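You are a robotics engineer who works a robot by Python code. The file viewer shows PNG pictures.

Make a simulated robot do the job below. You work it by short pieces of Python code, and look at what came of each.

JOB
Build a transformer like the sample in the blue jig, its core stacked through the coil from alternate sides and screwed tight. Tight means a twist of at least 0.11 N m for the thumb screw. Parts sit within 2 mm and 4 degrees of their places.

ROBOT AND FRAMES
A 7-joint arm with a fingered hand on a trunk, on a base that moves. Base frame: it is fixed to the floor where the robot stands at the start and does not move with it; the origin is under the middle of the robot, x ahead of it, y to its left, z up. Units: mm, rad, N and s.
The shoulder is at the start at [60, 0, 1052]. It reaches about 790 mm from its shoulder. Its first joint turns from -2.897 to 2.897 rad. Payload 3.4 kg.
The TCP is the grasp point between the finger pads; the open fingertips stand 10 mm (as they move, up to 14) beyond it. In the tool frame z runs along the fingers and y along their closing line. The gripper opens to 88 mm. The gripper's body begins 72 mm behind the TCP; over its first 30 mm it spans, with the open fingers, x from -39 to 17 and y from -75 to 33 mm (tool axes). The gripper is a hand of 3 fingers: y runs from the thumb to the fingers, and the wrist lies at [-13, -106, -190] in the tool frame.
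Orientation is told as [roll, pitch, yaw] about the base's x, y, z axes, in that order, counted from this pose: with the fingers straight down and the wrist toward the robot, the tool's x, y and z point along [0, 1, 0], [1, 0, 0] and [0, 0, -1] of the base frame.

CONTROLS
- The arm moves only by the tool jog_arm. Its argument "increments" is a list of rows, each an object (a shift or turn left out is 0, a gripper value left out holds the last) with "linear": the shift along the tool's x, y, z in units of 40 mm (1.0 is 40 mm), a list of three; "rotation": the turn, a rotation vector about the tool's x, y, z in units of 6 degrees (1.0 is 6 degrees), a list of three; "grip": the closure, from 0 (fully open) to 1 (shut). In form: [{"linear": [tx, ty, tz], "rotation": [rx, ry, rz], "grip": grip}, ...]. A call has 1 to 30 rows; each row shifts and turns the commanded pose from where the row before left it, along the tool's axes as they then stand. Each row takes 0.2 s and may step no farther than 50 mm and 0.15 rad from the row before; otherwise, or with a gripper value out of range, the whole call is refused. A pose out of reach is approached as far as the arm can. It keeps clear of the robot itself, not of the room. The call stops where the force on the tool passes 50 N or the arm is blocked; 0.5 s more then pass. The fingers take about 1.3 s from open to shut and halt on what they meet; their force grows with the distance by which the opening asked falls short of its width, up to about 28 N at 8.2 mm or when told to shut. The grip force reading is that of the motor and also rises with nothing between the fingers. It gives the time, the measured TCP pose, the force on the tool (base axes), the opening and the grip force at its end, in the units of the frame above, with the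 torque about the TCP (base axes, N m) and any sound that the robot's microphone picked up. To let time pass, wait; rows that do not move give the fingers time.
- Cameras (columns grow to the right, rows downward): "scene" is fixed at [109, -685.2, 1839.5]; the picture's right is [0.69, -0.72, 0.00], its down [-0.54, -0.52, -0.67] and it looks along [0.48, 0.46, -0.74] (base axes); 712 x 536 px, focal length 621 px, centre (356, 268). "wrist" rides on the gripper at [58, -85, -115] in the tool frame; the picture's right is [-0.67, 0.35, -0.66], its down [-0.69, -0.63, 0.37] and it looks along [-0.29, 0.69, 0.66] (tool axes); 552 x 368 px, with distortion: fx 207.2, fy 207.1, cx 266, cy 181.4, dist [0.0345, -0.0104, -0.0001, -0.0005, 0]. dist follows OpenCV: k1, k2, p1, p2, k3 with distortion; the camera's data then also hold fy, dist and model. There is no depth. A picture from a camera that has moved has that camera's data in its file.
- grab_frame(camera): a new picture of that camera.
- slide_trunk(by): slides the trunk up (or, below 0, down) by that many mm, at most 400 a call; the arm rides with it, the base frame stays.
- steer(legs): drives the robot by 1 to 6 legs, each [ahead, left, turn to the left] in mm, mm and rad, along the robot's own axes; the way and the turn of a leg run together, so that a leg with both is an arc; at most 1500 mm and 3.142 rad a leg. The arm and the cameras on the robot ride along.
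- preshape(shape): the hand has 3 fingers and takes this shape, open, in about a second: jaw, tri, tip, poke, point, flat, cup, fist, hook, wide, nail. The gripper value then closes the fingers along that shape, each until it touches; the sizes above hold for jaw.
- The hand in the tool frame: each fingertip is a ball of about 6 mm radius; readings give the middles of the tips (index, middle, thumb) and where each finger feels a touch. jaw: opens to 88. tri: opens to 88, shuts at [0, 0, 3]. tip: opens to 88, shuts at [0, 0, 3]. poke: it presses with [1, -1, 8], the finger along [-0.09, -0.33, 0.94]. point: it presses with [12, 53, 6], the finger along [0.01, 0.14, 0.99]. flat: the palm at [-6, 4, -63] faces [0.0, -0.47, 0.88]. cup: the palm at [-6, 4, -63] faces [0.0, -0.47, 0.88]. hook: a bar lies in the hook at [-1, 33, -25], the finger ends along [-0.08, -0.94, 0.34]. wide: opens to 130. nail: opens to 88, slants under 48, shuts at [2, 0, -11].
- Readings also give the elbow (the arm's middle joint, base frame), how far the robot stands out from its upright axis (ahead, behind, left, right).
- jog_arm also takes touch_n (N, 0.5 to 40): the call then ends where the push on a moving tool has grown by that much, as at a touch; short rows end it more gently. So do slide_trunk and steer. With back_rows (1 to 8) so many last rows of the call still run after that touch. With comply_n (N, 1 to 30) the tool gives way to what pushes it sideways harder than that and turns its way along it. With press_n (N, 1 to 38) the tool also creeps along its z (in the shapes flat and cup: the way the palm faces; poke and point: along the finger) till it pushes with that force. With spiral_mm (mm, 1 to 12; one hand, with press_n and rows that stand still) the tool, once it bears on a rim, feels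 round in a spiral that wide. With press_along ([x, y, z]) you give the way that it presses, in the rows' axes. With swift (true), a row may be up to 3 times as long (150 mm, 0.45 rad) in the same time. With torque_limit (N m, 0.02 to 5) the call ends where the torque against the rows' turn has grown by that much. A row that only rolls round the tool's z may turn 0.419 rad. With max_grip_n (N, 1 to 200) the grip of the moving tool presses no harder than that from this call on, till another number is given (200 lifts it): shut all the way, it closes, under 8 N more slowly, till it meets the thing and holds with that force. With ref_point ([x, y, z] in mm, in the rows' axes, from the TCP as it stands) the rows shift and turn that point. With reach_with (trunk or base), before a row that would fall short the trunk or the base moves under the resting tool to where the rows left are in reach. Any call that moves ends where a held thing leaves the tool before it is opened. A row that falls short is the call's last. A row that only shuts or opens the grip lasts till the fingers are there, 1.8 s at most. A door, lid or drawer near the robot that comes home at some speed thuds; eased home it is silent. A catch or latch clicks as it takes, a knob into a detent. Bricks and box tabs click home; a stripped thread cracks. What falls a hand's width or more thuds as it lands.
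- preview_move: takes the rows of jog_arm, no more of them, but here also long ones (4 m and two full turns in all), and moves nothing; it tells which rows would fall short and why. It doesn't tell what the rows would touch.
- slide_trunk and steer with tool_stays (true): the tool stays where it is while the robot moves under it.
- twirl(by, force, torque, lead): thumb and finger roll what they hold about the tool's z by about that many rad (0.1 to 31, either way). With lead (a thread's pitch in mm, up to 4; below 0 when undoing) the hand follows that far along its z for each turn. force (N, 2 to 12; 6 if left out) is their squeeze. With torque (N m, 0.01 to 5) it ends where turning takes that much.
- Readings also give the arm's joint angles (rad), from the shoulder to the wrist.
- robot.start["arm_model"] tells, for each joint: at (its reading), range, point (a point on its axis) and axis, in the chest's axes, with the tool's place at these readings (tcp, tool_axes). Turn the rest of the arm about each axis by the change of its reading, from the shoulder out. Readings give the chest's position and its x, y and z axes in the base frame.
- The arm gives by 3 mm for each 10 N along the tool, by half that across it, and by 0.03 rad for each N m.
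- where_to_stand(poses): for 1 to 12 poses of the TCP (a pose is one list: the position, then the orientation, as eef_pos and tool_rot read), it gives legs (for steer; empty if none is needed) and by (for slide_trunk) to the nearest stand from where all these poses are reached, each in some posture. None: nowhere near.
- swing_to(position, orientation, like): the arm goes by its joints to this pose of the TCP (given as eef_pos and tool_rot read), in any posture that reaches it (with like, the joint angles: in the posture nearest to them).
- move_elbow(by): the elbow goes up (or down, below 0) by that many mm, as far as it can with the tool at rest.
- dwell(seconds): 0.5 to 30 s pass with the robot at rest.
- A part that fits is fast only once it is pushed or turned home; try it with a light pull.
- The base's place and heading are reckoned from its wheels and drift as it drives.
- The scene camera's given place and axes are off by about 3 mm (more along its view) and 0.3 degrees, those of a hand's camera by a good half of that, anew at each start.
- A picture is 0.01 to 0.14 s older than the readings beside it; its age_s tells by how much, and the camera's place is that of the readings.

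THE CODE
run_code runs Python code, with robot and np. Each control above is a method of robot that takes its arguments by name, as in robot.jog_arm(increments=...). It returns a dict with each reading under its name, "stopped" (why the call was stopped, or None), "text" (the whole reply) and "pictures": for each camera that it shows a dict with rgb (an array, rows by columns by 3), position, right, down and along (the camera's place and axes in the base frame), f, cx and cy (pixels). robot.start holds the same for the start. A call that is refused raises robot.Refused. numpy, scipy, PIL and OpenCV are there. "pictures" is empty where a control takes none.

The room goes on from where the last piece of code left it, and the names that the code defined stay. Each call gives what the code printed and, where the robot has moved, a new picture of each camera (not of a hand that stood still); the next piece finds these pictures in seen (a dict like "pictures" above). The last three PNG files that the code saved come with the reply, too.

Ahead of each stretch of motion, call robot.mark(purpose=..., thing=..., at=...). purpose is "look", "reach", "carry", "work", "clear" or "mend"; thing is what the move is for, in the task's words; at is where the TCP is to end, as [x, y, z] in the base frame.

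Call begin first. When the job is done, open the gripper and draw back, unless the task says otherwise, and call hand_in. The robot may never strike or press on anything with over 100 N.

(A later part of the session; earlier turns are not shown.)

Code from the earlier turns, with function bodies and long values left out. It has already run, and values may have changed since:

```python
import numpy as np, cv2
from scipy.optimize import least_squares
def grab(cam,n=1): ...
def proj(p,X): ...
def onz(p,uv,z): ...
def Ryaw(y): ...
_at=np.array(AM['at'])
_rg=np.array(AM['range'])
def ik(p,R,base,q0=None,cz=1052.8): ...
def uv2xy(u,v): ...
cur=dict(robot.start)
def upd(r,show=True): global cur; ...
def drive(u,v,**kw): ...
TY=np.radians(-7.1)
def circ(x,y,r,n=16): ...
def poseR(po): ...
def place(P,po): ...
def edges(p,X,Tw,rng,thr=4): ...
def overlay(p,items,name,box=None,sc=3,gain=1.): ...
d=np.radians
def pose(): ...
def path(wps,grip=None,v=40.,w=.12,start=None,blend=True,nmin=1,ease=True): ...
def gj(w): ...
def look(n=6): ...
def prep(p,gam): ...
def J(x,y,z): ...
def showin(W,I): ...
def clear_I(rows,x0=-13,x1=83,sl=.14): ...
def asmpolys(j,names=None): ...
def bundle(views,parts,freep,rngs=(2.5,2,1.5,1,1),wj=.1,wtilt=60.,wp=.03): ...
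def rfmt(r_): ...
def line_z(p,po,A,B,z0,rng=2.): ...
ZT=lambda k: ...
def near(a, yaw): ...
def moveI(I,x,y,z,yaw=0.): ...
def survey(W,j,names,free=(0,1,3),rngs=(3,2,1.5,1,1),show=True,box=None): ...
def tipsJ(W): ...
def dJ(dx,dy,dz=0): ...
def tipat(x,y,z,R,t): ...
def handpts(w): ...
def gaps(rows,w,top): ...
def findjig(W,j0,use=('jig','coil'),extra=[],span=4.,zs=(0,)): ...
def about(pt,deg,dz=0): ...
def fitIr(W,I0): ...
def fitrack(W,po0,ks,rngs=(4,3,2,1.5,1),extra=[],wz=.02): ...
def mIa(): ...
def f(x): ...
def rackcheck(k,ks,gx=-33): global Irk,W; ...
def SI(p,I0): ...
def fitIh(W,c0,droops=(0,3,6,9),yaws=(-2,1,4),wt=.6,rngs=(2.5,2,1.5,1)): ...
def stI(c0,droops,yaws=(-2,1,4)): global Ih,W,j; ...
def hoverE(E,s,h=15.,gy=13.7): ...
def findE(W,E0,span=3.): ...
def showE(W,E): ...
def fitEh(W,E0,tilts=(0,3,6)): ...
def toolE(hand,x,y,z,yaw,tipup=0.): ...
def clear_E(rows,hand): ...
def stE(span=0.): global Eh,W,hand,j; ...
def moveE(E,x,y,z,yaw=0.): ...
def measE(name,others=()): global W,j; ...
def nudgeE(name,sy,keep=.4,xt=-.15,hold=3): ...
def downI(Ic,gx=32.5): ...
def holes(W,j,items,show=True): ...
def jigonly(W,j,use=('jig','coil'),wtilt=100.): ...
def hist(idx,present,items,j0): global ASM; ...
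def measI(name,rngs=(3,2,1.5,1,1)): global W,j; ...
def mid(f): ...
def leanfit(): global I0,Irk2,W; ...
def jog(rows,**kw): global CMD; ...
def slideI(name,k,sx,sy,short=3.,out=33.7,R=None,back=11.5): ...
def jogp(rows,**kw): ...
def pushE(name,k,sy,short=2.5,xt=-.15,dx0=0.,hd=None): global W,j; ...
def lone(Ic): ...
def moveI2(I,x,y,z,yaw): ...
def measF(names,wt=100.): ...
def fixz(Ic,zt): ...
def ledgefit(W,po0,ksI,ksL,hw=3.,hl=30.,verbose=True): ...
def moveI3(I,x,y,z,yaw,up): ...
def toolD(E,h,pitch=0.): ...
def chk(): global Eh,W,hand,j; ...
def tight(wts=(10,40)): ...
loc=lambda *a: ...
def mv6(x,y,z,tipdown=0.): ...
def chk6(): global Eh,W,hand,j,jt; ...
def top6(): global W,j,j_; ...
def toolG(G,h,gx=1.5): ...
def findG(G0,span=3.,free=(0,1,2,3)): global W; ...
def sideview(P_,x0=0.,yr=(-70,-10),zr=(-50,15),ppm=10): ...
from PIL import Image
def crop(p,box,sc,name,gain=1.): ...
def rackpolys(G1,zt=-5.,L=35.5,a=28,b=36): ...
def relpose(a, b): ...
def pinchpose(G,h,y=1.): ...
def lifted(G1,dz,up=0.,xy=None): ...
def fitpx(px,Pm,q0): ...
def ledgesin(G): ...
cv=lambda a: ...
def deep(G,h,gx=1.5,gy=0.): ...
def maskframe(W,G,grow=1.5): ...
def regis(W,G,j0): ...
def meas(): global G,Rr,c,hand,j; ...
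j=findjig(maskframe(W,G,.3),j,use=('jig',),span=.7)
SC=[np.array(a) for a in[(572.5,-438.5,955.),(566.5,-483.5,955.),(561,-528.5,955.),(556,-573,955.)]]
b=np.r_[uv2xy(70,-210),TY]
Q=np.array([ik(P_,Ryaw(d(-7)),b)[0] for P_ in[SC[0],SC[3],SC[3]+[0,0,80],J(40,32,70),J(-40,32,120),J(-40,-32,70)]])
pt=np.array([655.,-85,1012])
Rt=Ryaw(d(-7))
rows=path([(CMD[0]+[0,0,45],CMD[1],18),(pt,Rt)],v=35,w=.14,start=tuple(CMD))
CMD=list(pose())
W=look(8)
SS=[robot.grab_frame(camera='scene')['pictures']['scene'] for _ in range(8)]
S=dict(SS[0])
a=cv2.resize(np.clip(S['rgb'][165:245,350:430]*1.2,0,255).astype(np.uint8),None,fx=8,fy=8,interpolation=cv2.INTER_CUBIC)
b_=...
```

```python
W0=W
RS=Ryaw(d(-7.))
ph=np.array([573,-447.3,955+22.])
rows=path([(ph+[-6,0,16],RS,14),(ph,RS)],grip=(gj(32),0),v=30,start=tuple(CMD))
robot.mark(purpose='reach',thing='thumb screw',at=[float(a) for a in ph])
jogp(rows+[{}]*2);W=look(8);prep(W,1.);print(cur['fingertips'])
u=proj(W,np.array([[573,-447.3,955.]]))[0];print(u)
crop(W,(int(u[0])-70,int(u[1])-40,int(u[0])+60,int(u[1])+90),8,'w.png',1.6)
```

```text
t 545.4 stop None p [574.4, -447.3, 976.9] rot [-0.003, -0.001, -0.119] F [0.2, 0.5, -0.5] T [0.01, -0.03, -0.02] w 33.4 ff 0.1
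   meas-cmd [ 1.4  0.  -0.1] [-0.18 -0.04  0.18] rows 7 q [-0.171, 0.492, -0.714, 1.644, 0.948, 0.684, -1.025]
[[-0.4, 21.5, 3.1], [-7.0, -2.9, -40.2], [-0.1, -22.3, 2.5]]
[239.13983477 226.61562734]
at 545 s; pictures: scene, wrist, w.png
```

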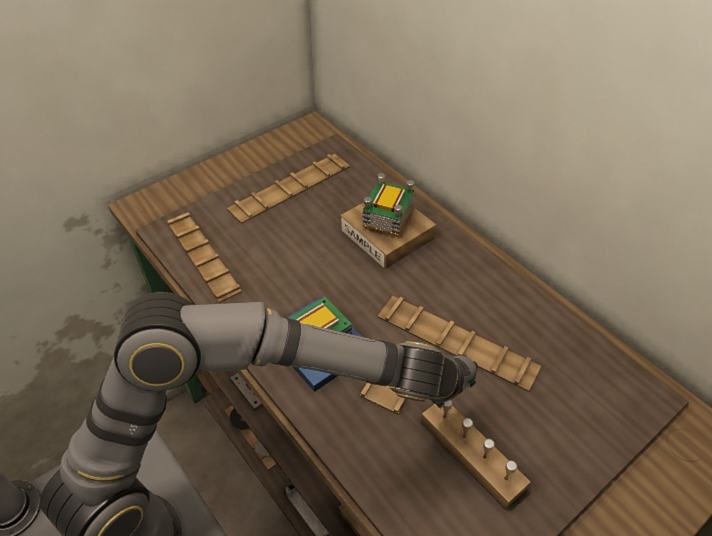

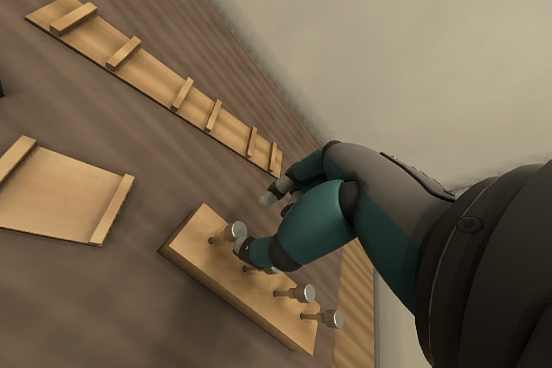

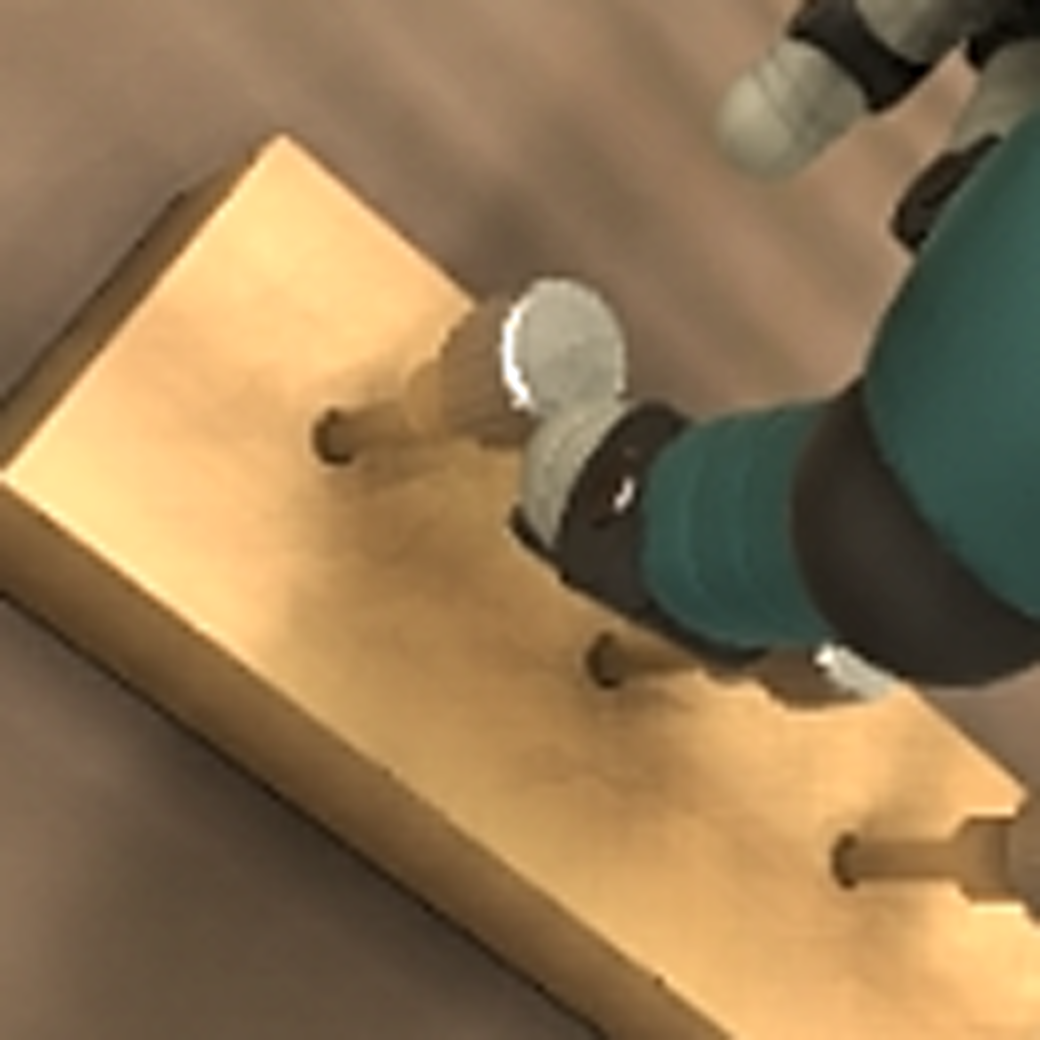

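```python
def ray(p,uv):
    a=np.ravel(onz(p,np.array([uv]),900.));v=a-p['position'];return p['position'],v/np.linalg.norm(v)
def tri(obs):
    A=np.zeros((3,3));b=np.zeros(3)
    for p,uv in obs:
        o,v=ray(p,uv);M=np.eye(3)-np.outer(v,v);A+=M;b+=M@o
    X=np.linalg.solve(A,b);return X,[float(np.linalg.norm(proj(p,X[None])[0]-uv)) for p,uv in obs]
c0=lambda x,y:(155+(x+.5)/8-.5,135+(y+.5)/8-.5);c1=lambda x,y:(169+(x+.5)/8-.5,186+(y+.5)/8-.5)
for n,a,b_ in[('top1',(531,207),(564,351)),('hole1',(376,338),(334,437)),('hole2',(592,535),(606,661)),('hole3',(784,710),(849,861)),('corner',(331,118),(284,133)),('corner2',(118,312),(2,473))]:
    print(n,*tri([(W0,c0(*a)),(W,c1(*b_))]))
def circfit(ps,X0,r0,freez=False,freer=True,usemask=True):
    an=np.arange(48)*np.pi/24;U=np.c_[np.cos(an),np.sin(an),0*an];T_=np.c_[-U[:,1],U[:,0],0*an];x=np.r_[X0,r0].astype(float)
    for rng in(3,2,1.2,1.):
        obs=[edges(p if usemask else {k:v for k,v in p.items() if k!='mask'},x[:3]+x[3]*U,T_,rng,4) for p in ps];x0=x.copy()
        f=lambda a:np.r_[np.concatenate([((proj(p,a[:3]+a[3]*U)-e)*n).sum(1)[ok] for p,(e,n,ok,w) in zip(ps,obs)]),(0.01 if freez else 30)*(a[2]-X0[2]),(0.01 if freer else 30)*(a[3]-r0)]
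        r=least_squares(f,x,loss='soft_l1',f_scale=.25);x=r.x
    return x,[int(o[2].sum()) for o in obs],float(np.median(abs(r.fun[:-2])))
X,_=tri([(W0,c0(531,207)),(W,c1(564,351))])
x,n_,m_=circfit([W0,W],X,8.,freez=True);print(x,n_,m_)
def screwpolys(X,ax=np.array([0,0,1.]),prof=[(0,8),(-14,8),(-14,4.5),(-24,4.5),(-24,2),(-69.5,2)]):
    e1=np.cross(ax,[0,1,0]);e1/=np.linalg.norm(e1);e2=np.cross(ax,e1);an=np.arange(24)*np.pi/12
    return [X+ax*z+r_*(np.cos(an)[:,None]*e1+np.sin(an)[:,None]*e2) for z,r_ in prof]
X3=np.ravel(onz(W,np.array([(309.5,294)]),x[2]));x3=circfit([W],X3,x[3],freer=False)[0];print(x3)
overlay(W,[screwpolys(x[:3]),screwpolys(x3[:3])],'w.png',gain=1.6,box=(195,205,355,335),sc=8)
```

```text
Traceback (most recent call last):
  File "code2", line 24, in onz
    v=ray(p,uv); t=(z-p['position'][2])/v[:,2]
  File "code325", line 2, in ray
    a=np.ravel(onz(p,np.array([uv]),900.));v=a-p['position'];return p['position'],v/np.linalg.norm(v)
               ~~~^^^^^^^^^^^^^^^^^^^^^^^
  File "code2", line 24, in onz
    v=ray(p,uv); t=(z-p['position'][2])/v[:,2]
  File "code325", line 2, in ray
    a=np.ravel(onz(p,np.array([uv]),900.));v=a-p['position'];return p['position'],v/np.linalg.norm(v)
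                     ~~~~~~~~^^^^^^
ValueError: setting an array element with a sequence. The requested array would exceed the maximum number of dimension of 64.
at 545 s; pictures: none, as the robot has not moved
```

```python
import linecache
src=''.join(linecache.getlines('code2'))
exec(src[src.index('def ray('):src.index('def zoom(')])
for n,a,b_ in[('top1',(531,207),(564,351)),('hole1',(376,338),(334,437)),('hole2',(592,535),(606,661)),('hole3',(784,710),(849,861)),('corner',(331,118),(284,133)),('corner2',(118,312),(2,473))]:
    print(n,*tri([(W0,c0(*a)),(W,c1(*b_))]))
def circfit(ps,X0,r0,freez=False,freer=True,usemask=True):
    an=np.arange(48)*np.pi/24;U=np.c_[np.cos(an),np.sin(an),0*an];T_=np.c_[-U[:,1],U[:,0],0*an];x=np.r_[X0,r0].astype(float)
    for rng in(3,2,1.2,1.):
        obs=[edges(p if usemask else {k:v for k,v in p.items() if k!='mask'},x[:3]+x[3]*U,T_,rng,4) for p in ps];x0=x.copy()
        f=lambda a:np.r_[np.concatenate([((proj(p,a[:3]+a[3]*U)-e)*n).sum(1)[ok] for p,(e,n,ok,w) in zip(ps,obs)]),(0.01 if freez else 30)*(a[2]-X0[2]),(0.01 if freer else 30)*(a[3]-r0)]
        r=least_squares(f,x,loss='soft_l1',f_scale=.25);x=r.x
    return x,[int(o[2].sum()) for o in obs],float(np.median(abs(r.fun[:-2])))
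X,_=tri([(W0,c0(531,207)),(W,c1(564,351))])
x,n_,m_=circfit([W0,W],X,8.,freez=True);print(x,n_,m_)
def screwpolys(X,ax=np.array([0,0,1.]),prof=[(0,8),(-14,8),(-14,4.5),(-24,4.5),(-24,2),(-69.5,2)]):
    e1=np.cross(ax,[0,1,0]);e1/=np.linalg.norm(e1);e2=np.cross(ax,e1);an=np.arange(24)*np.pi/12
    return [X+ax*z+r_*(np.cos(an)[:,None]*e1+np.sin(an)[:,None]*e2) for z,r_ in prof]
X3=np.ravel(onz(W,np.array([(309.5,294)]),x[2]));x3=circfit([W],X3,x[3],freer=False)[0];print(x3)
overlay(W,[screwpolys(x[:3]),screwpolys(x3[:3])],'w.png',gain=1.6,box=(195,205,355,335),sc=8)
```

```text
top1 [ 569.29990997 -446.74035297  958.17803072] [array([-0.15,  0.03]), array([ 0.2 , -0.06])]
hole1 [ 569.17523286 -446.7932834   912.49985868] [array([-0.35,  0.04]), array([ 0.45, -0.09])]
hole2 [ 563.86153269 -491.86808836  911.83521235] [array([-0.27,  0.07]), array([ 0.34, -0.11])]
hole3 [ 557.64334095 -535.46533843  913.37501176] [array([ 0.01, -0.  ]), array([-0.01,  0.  ])]
corner [ 595.76372878 -422.7287301   914.78817624] [array([-0.03,  0.  ]), array([ 0.04, -0.01])]
corner2 [ 548.57408051 -416.94437229  911.80173235] [array([-0.1, -0. ]), array([ 0.13, -0.01])]
[ 568.74050614 -446.58466163  958.98556148    7.17940978] [48, 35] 0.23608162798999627
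[ 557.48819759 -534.98908038  958.98579995    7.18462677]
at 545 s; pictures: w.png
```

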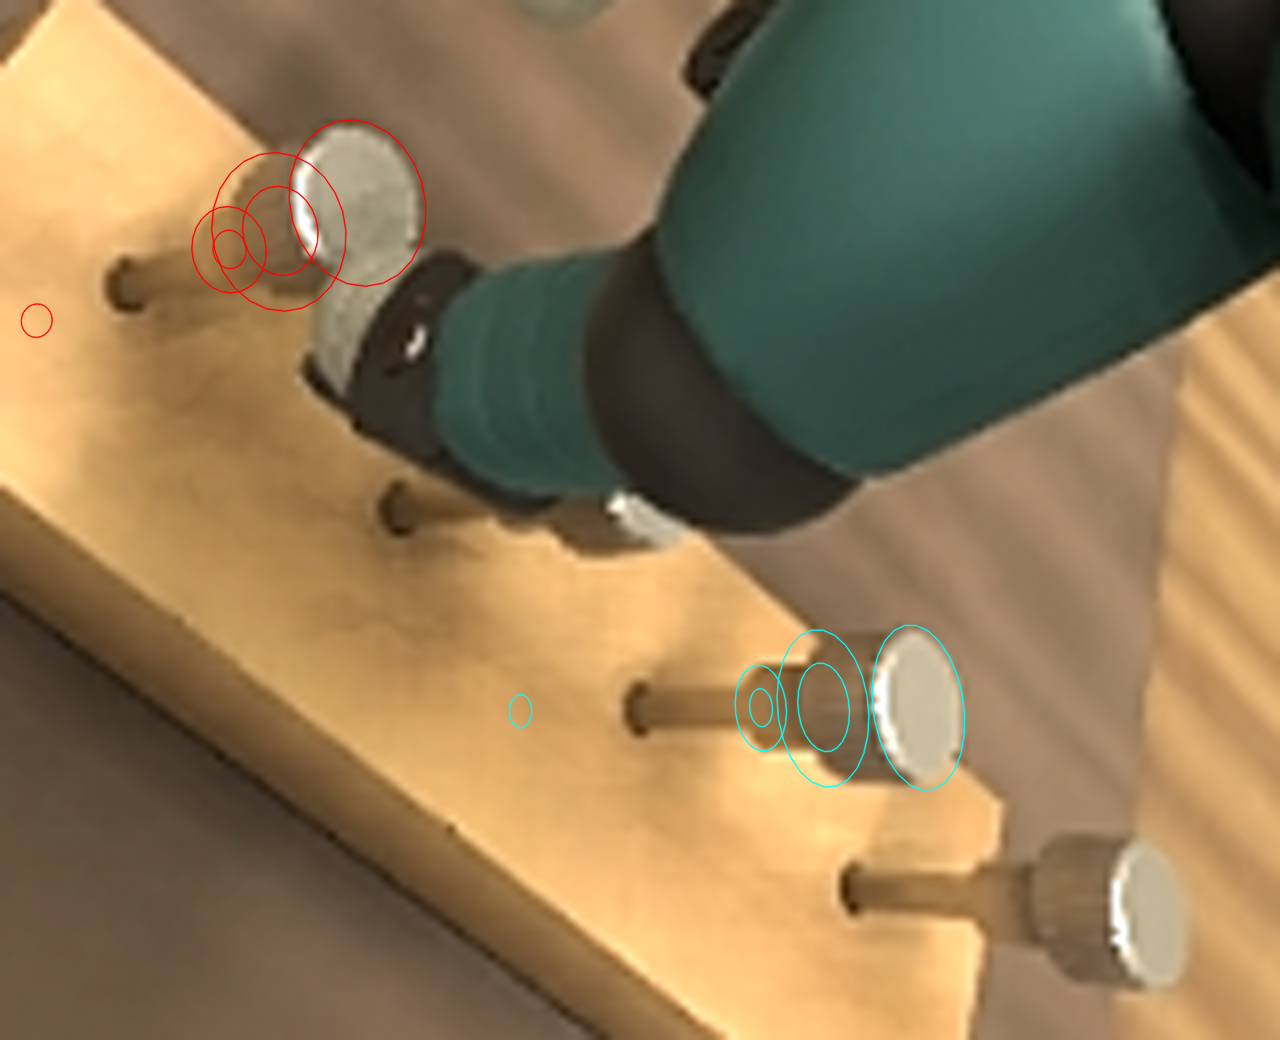

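```python
PROF=[(0,7.3),(-12.5,7.5),(-12.5,4.5),(-24,4.5),(-24,2),(-69.5,2)]
X1=np.ravel(onz(W,proj(W,x[None,:3]),957.8));print(X1)
pg=X1+[0,0,-3]
robot.mark(purpose='reach',thing='thumb screw',at=[float(a) for a in pg])
jogp(path([(pg+[0,0,12],RS,4),(pg,RS)],v=12,start=tuple(CMD))+[{},{'grip':1.0},{}],max_grip_n=9)
print(cur['fingertips'],cur.get('touch'))
W=look(8);prep(W,1.)
overlay(W,[screwpolys(X1,prof=PROF)],'w.png',gain=1.6,box=(195,180,315,280),sc=9)
```

```text
[ 569.39513661 -447.18513845  957.8       ]
t 548.7 stop None p [569.2, -446.0, 954.9] rot [-0.003, -0.001, -0.119] F [1.3, 0.2, 0.5] T [-0.01, -0.02, 0.01] w 10.3 ff 3.6
   meas-cmd [-0.2   1.19  0.1 ] [-0.18 -0.04  0.18] rows 7 q [-0.141, 0.503, -0.67, 1.693, 1.005, 0.632, -1.1]
[[0.2, 9.9, 4.2], [-7.0, -3.8, -46.1], [0.1, -12.8, 2.4]] [[1.3, 6.1, 3.8], None, [1.1, -9.2, 1.4]]
at 549 s; pictures: scene, wrist, w.png
```

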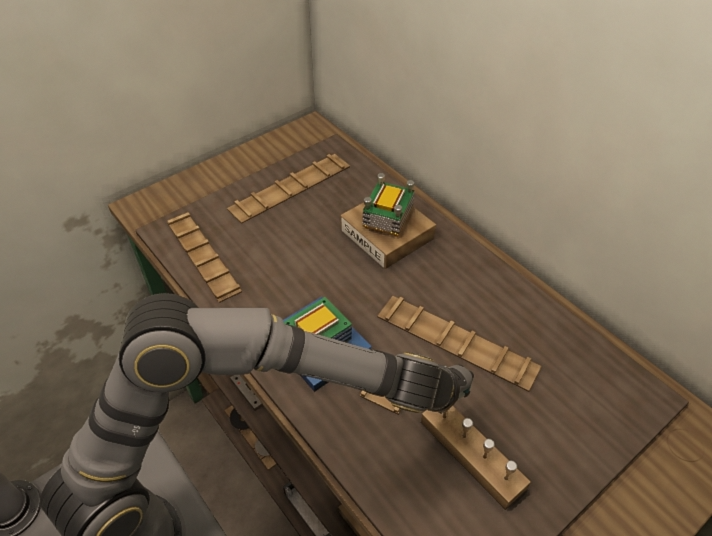

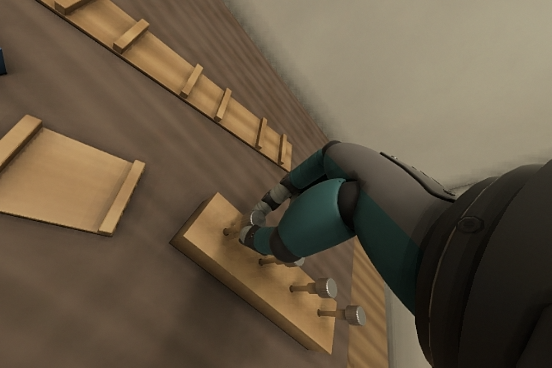

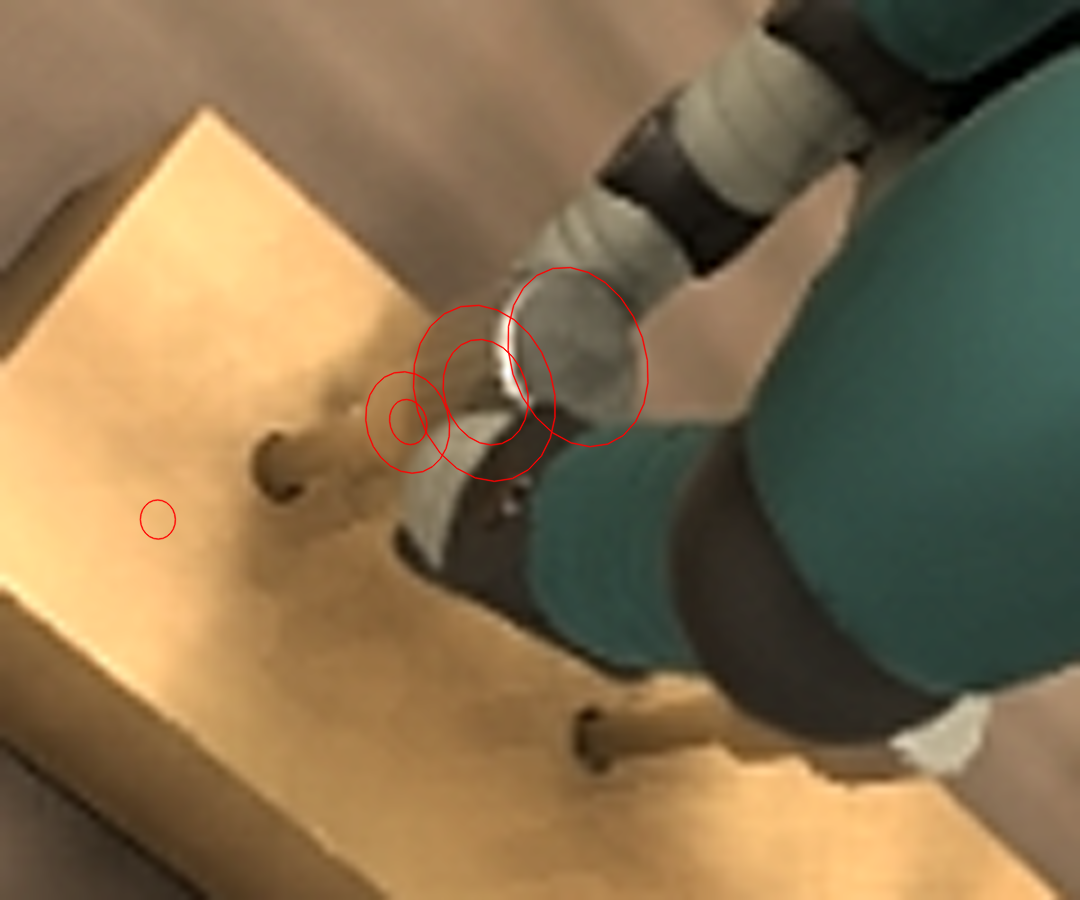

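```python
pl=CMD[0]+[0,0,45]
robot.mark(purpose='carry',thing='thumb screw',at=[float(a) for a in pl])
jogp([{}]+path([(pl,RS)],v=10,start=tuple(CMD))+[{}])
print(cur['fingertips'],cur.get('touch'))
W=look(8);prep(W,1.)
overlay(W,[screwpolys(X1+[0,0,45],prof=PROF)],'w.png',gain=1.6,box=(195,180,315,280),sc=9);crop(W,(195,180,315,280),9,'a.png',1.6)
```

```text
t 550.8 stop None p [569.6, -446.6, 999.0] rot [-0.003, -0.001, -0.119] F [0.7, 0.9, -0.5] T [-0.02, 0.0, 0.0] w 11.8 ff 4.2
   meas-cmd [ 0.2   0.59 -0.8 ] [-0.18 -0.04  0.18] rows 9 q [-0.185, 0.449, -0.735, 1.63, 0.88, 0.721, -0.969]
[[0.4, 8.7, 2.7], [-6.7, -2.7, -46.8], [0.3, -14.5, 1.6]] [[1.3, 6.3, 2.3], None, [1.8, -8.4, 1.5]]
at 551 s; pictures: scene, wrist, w.png, a.png
```

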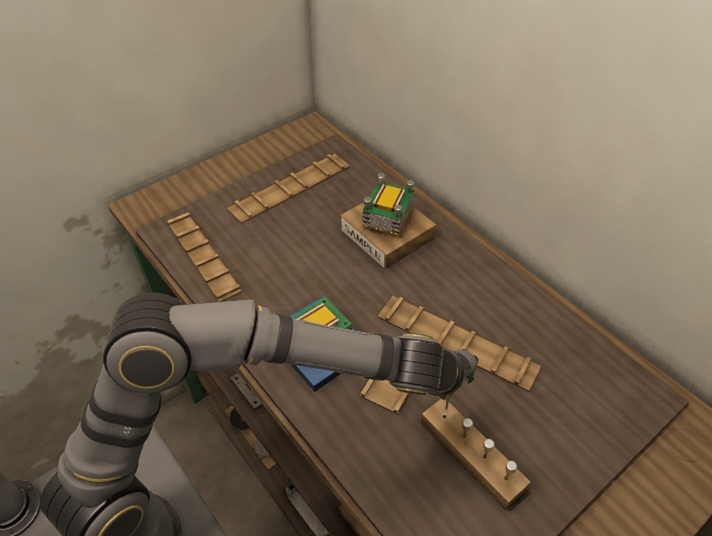

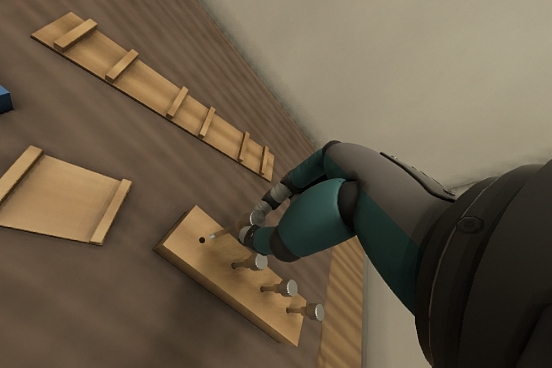

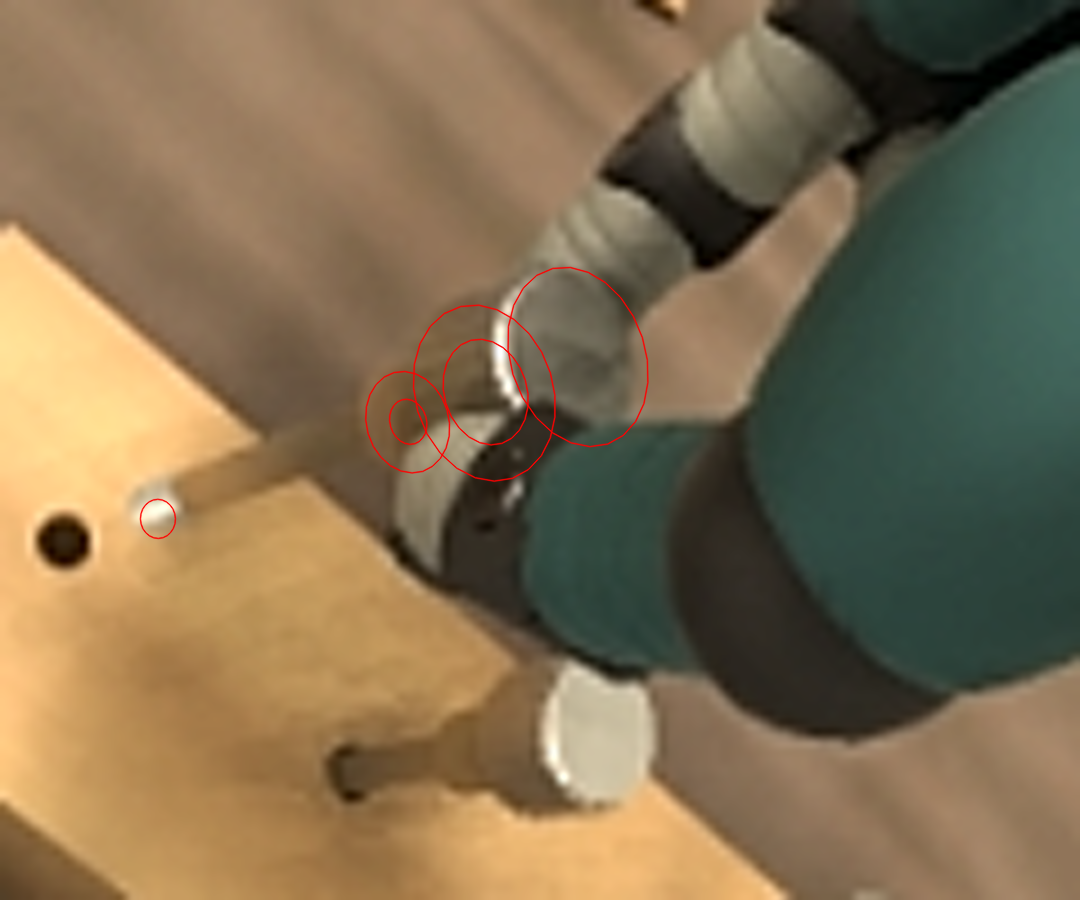

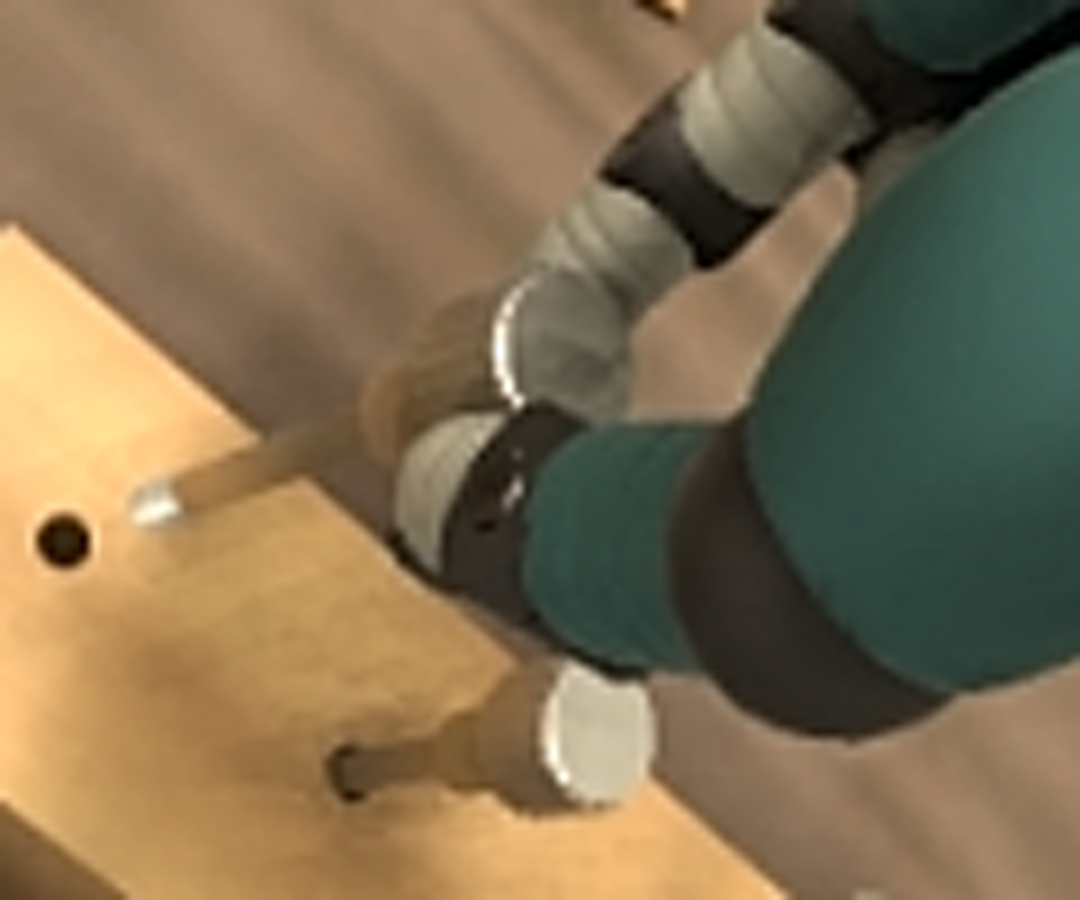

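```python
def tl(W,X): return W['tR'].T@(X-W['tp'])
def fromtl(W,v): return W['tp']+W['tR']@np.array(v,float)
for h in(-5,-3,-1):
    X=np.ravel(onz(W,np.array([(195+562/9-.44,180+355/9-.44)]),W['tp'][2]-h))
    xx,n_,m_=circfit([W],X,7.2,freer=True,usemask=False);print(h,tl(W,xx[:3]).round(2),xx[3].round(2),n_,round(m_,2))
ut=np.array([(195+156/9-.44,180+503/9-.44)])
for h in(60,63,66,69): print(h,tl(W,np.ravel(onz(W,ut,W['tp'][2]-h))).round(2))
SS=[robot.grab_frame(camera='scene')['pictures']['scene'] for _ in range(10)];S=dict(SS[0]);S['rgb']=np.mean([s['rgb'] for s in SS],0)
crop(S,(425,380,485,440),16,'s.png',1.3);print(cur['text'])
```

```text
-5 [ 2.2  -2.08 -5.  ] 6.95 [44] 0.36
-3 [ 1.18 -0.57 -3.  ] 7.07 [44] 0.36
-1 [ 0.17  0.94 -1.  ] 7.2 [44] 0.36
60 [ 3.23 -1.91 59.99]
63 [ 2.3  -0.48 63.  ]
66 [ 1.36  0.95 66.  ]
69 [ 0.42  2.37 69.  ]
time_s: 550.8
eef_pos: [569.6, -446.6, 999.0]
tool_rot: [-0.003, -0.001, -0.119]
ft_force: [0.7, 0.9, -0.5]
wrist_torque: [-0.02, 0.0, 0.0]
gripper_width: 11.8
finger_force: 4.2
shape: tip
fingertips: [[0.4, 8.7, 2.7], [-6.7, -2.7, -46.8], [0.3, -14.5, 1.6]]
touch: [[1.3, 6.3, 2.3], -, [1.8, -8.4, 1.5]]
joint angles: [-0.185, 0.449, -0.735, 1.63, 0.88, 0.721, -0.969]
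elbow: [232.9, -252.9, 1272.3]
joints allow a turn about the tool's z of: [2.269, -1.396]
trunk travel left (down, up): [-523.0, 67.0]
robot x, y, heading: [40.2, -228.8, -0.119]
stands out: [590.0, 260.0, 273.0, 278.0]
chest position: [39.3, -227.9, 1051.8]
chest axes: [[0.9921, -0.1256, 0.0001], [0.1256, 0.9921, -0.0002], [-0.0001, 0.0002, 1.0]]
at 551 s; pictures: s.png
```

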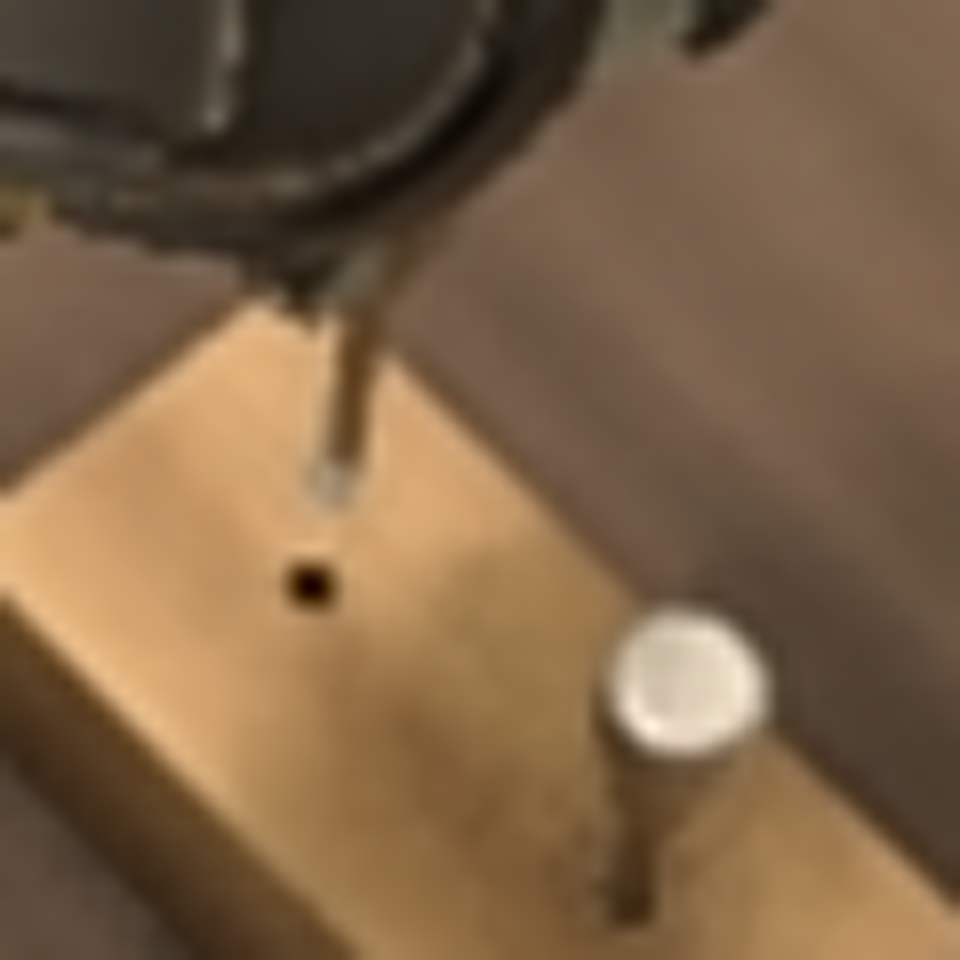

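```python
def blob(p,uv,r,fn):
    x0,y0=int(round(uv[0])),int(round(uv[1]));a=fn(p['rgb'][y0-r:y0+r+1,x0-r:x0+r+1].astype(float));a=np.clip(a,0,None)
    yy,xx=np.mgrid[-r:r+1,-r:r+1];return np.array([x0+(a*xx).sum()/a.sum(),y0+(a*yy).sum()/a.sum()])
dark=lambda a:(np.median(a.sum(-1))*.85-a.sum(-1));blue=lambda a:(a[...,2]/(a[...,0]+1)-np.median(a[...,2]/(a[...,0]+1))-.06)
hw=blob(W,(195+65/9,180+541/9),4,dark);tw=blob(W,ut[0],4,blue);hs=blob(S,(444,416.1),3,dark);ts=blob(S,(445.2,409.6),3,blue);print(hw,tw,hs,ts)
for zb in(911.,912.,913.):
    Hw=onz(W,[hw],zb)[0];Hs=onz(S,[hs],zb)[0]
    S2=dict(S);S2['position']=S['position']+Hw-Hs
    Xt,res=tri([(W,tw),(S2,ts)]);print(zb,'hole',Hw.round(2),'tip',Xt.round(2),'in tool',tl(W,Xt).round(2),res)
# block height from hole spacing
hs_=[hw,blob(W,(195+345/9,180+772/9),4,dark)]
print(onz(W,[hw],912.)[0],X1)
```

```text
[201.62368857 239.77637797] [211.82135694 235.7996231 ] [443.98337269 416.15001355] [445.1299932  409.62399736]
911.0 hole [ 570.91 -446.74  911.  ] tip [ 570.51 -446.51  932.92] in tool [ 0.95  1.04 66.88] [array([-0.01,  0.01]), array([-0.03, -0.03])]
912.0 hole [ 570.52 -446.41  912.  ] tip [ 570.12 -446.16  933.86] in tool [ 1.24  0.62 65.94] [array([ 0., -0.]), array([-0.04, -0.03])]
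913.0 hole [ 570.14 -446.08  913.  ] tip [ 569.74 -445.82  934.79] in tool [ 1.54  0.19 65.01] [array([ 0.02, -0.02]), array([-0.04, -0.02])]
[ 570.52353495 -446.41043754  912.        ] [ 569.39513661 -447.18513845  957.8       ]
at 551 s; pictures: none, as the robot has not moved
```

```python
LS=68.5
tipT=np.array([1.4,.4,65.5])
j=np.array([537.4,-184,904,j[3],0,0]);j=findjig(W0,j,use=('jig',),span=3.) if False else j
ph=J(40,32,70)-RS@tipT
rows=path([(np.array([573,-350,ph[2]+3]),RS,50),(ph,RS)],v=38,start=tuple(CMD))
robot.mark(purpose='carry',thing='thumb screw',at=[float(a) for a in ph])
jogp(rows+[{}]*2);print(cur['fingertips'],cur.get('touch'))
W=look(8);prep(W,1.)
j=findjig(W,j,use=('jig','green','coil'),span=3.)
overlay(W,[asmpolys(j,['green']),screwpolys(fromtl(W,[1.2,-.6,-3]),prof=PROF)],'w.png',gain=1.6,box=(150,160,330,368),sc=5)
```

```text
t 553.2 stop None p [582.1, -157.8, 1038.3] rot [0.001, -0.005, -0.121] F [0.2, 0.2, 0.1] T [-0.03, 0.01, -0.01] w 12.0 ff 3.6
   meas-cmd [ 1.63  0.71 -1.2 ] [ 0.02 -0.29  0.07] rows 12 q [-1.225, 0.311, -1.04, 1.74, 0.166, 0.609, 0.183]
[[1.4, 9.7, 3.3], [-7.6, -3.2, -48.1], [1.5, -13.1, 2.0]] [[1.6, 6.2, 3.1], None, [2.3, -8.5, 2.0]]
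jig 537.55 -178.41 904.88 yaw -7.07 {'n': 620, 'med': 0.163, 'inl': 0.85}
at 553 s; pictures: scene, wrist, w.png
```

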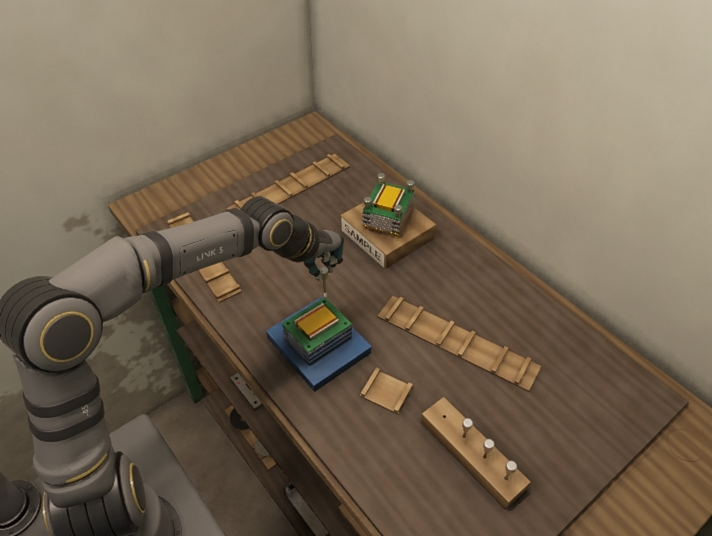

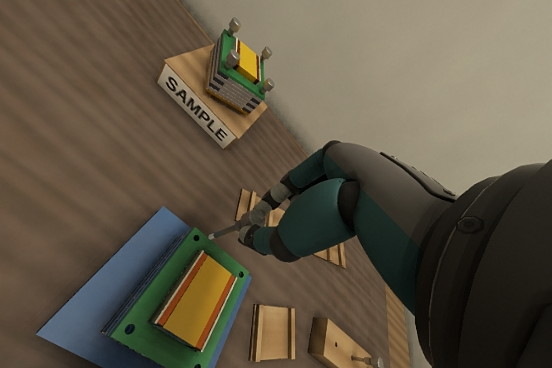

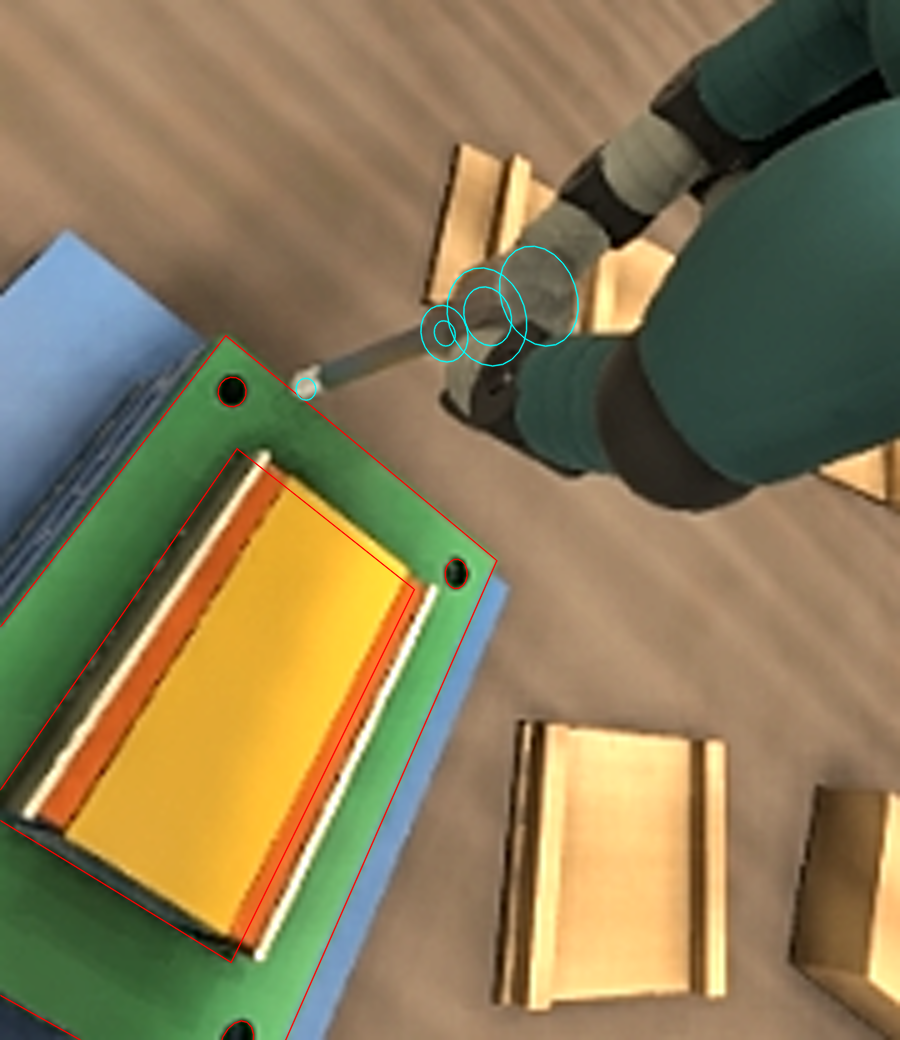

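```python
def tippx(W,uv,r=4):
    # the shiny tip is the most neutral, bright spot
    f=lambda a:(lambda m:m-(.55*m.max()+.45*np.median(m)))(a.min(-1))
    for _ in range(2): uv=blob(W,uv,r,f)
    return uv
def tipnow(W,tipT):
    uv=tippx(W,proj(W,fromtl(W,tipT))[0],5);v=W['tR'].T@ray(W,uv)[0];o=tl(W,W['position'])
    return o+v*(tipT[2]-o[2])/v[2],uv
def inj(X): return poseR(j).T@(X-j[:3])
t_,uv=tipnow(W,tipT);print(t_.round(2),uv,inj(fromtl(W,t_)).round(2));tipT=t_
hs_=holes(W,j,[('++',40,32,45.8),('-+',-40,32,45.8),('+-',40,-32,45.8)])
def aim(x,y,z): return J(x,y,z)-CMD[1]@tipT,CMD[1]
hx,hy=39.85,31.95
t1=aim(hx,hy,45.8+4.5)
robot.mark(purpose='carry',thing='thumb screw',at=[float(a) for a in t1[0]])
jogp(path([(t1[0]+[0,0,9],t1[1],4),t1],v=8,start=tuple(CMD))+[{}]*3)
def check(hx,hy,two=True):
    global W,j,tipT,S
    W=look(8);prep(W,1.);j=findjig(W,j,use=('jig','green','coil'),span=.8)
    tipT,uv=tipnow(W,tipT);tj_=inj(fromtl(W,tipT));print('tip in tool',tipT.round(2),'in jig',tj_.round(2),'off',(tj_[:2]-[hx,hy]).round(2),cur['fingertips'],cur.get('touch'))
    u=uv.astype(int)
    overlay(W,[[place(np.c_[circ(hx,hy,3.),np.full(len(circ(0,0,3.)),45.8)],j)],screwpolys(fromtl(W,tipT),prof=[(0,2)])],'w.png',gain=1.7,box=(u[0]-22,u[1]-22,u[0]+28,u[1]+22),sc=16)
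    if two:
        S=grab('scene',10);u=proj(S,J(hx,hy,50))[0].astype(int);crop(S,(u[0]-20,u[1]-26,u[0]+20,u[1]+14),20,'s.png',1.3);print('scene box',u[0]-20,u[1]-26)
check(hx,hy)
```

```text
[ 1.69 -0.57 65.5 ] [211.02223796 236.44546742] [39.9  26.76 69.12]
  ++ x 40.27 y 32.02 r 3.01 n 16 | per mm of z: -0.42 0.25
  -+ x -39.81 y 32.51 r 3.09 n 16 | per mm of z: -0.03 0.25
  +- x 39.69 y -32.10 r 3.03 n 16 | per mm of z: -0.42 0.56
t 554.9 stop None p [581.8, -151.6, 1020.1] rot [0.002, -0.005, -0.121] F [0.2, 0.7, -0.3] T [0.02, 0.0, 0.01] w 12.0 ff 4.3
   meas-cmd [ 0.42  1.75 -0.58] [ 0.08 -0.3   0.07] rows 7 q [-1.211, 0.335, -1.014, 1.773, 0.187, 0.559, 0.185]
jig 538.29 -178.89 904.66 yaw -7.09 {'n': 588, 'med': 0.176, 'inl': 0.83}
tip in tool [ 1.88 -0.24 65.5 ] in jig [39.64 32.63 50.53] off [-0.21  0.68] [[1.4, 9.7, 3.3], [-7.8, -3.1, -47.0], [1.5, -13.1, 2.0]] [[1.9, 5.6, 2.9], None, [2.3, -9.2, 2.2]]
scene box 305 275
at 555 s; pictures: scene, wrist, w.png, s.png
```

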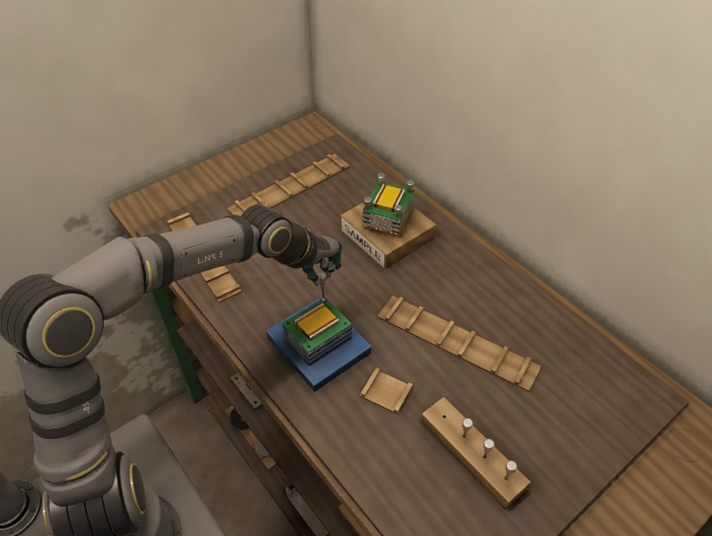

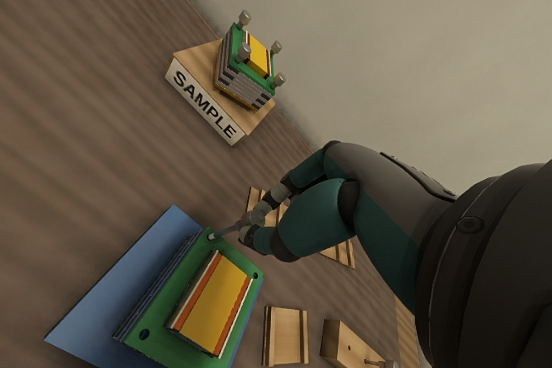

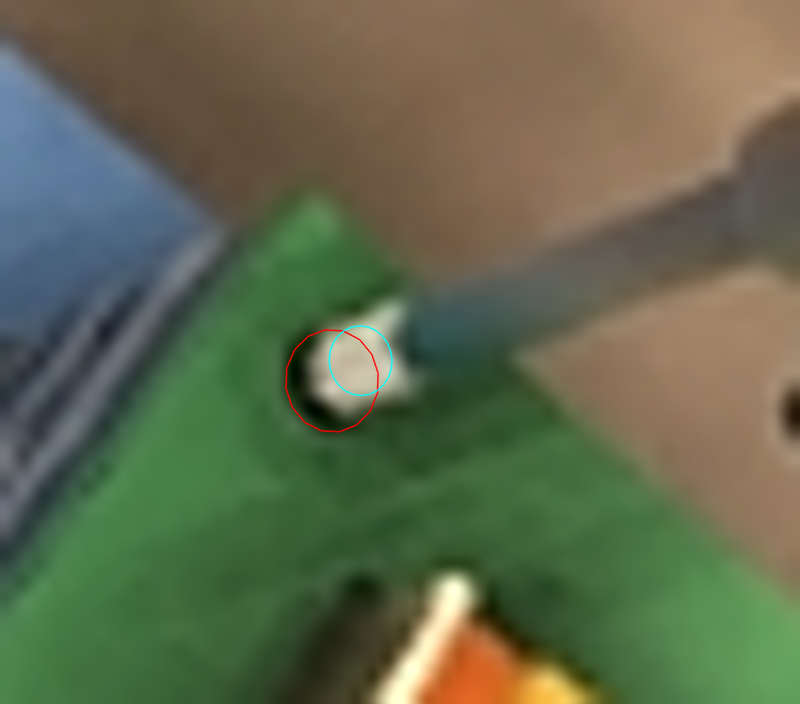

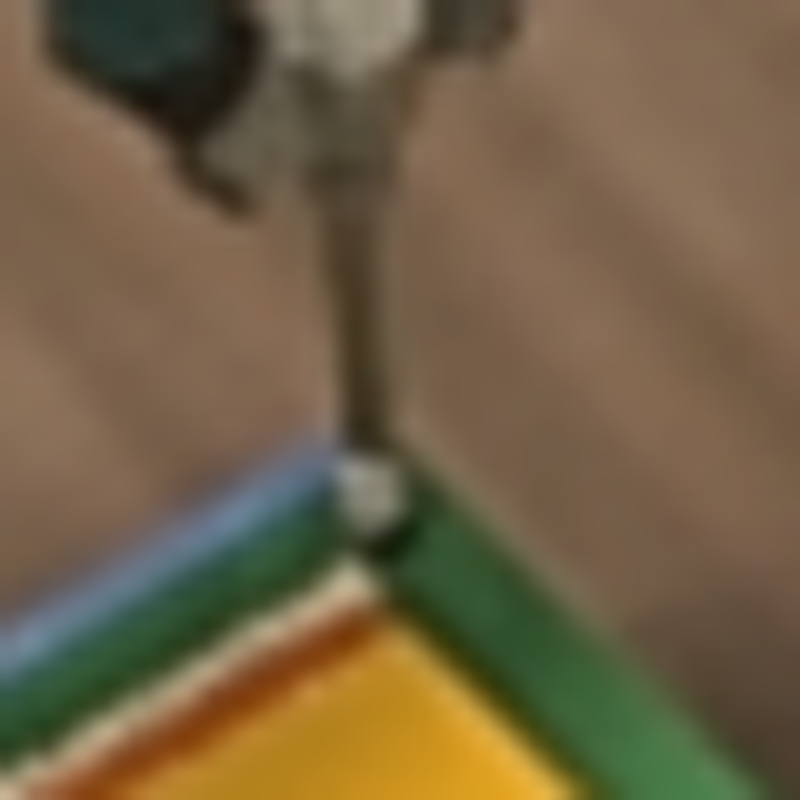

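```python
t1=aim(39.7,31.9,50.0);t2=aim(39.6,31.9,6.5)
robot.mark(purpose='carry',thing='thumb screw',at=[float(a) for a in t2[0]])
rows=path([t1],start=tuple(CMD))+[{}]+path([(t1[0]-[0,0,6],t1[1],1),t2],v=4,start=t1)
jogp(rows+[{}],touch_n=2.5)
print(cur['fingertips'],cur.get('touch'),'TCP in jig',inj(pose()[0]).round(2),inj(CMD[0]).round(2))
W=look(8);prep(W,1.);crop(W,(190,180,310,280),9,'w.png',1.7)
```

```text
t 557.1 stop stopped in row 8: the force on the tool changed by as much as was asked; the commanded pose now lies on the row's line, as far along as the tool got p [581.5, -155.1, 1006.8] rot [0.002, -0.005, -0.121] F [0.2, -0.1, -0.8] T [0.0, 0.01, 0.0] w 11.6 ff 5.4
   meas-cmd [-0.12 -1.07 -0.  ] [ 0.08 -0.3   0.07] rows 16 q [-1.19, 0.351, -0.99, 1.799, 0.206, 0.517, 0.175]
[[0.4, 9.0, 3.5], [-7.8, -3.1, -47.0], [1.5, -13.1, 2.0]] [[0.7, 5.7, 2.6], None, [0.9, -8.7, 2.3]] TCP in jig [ 39.94  28.94 102.14] [ 39.93  30.02 102.14]
at 557 s; pictures: scene, wrist, w.png
```

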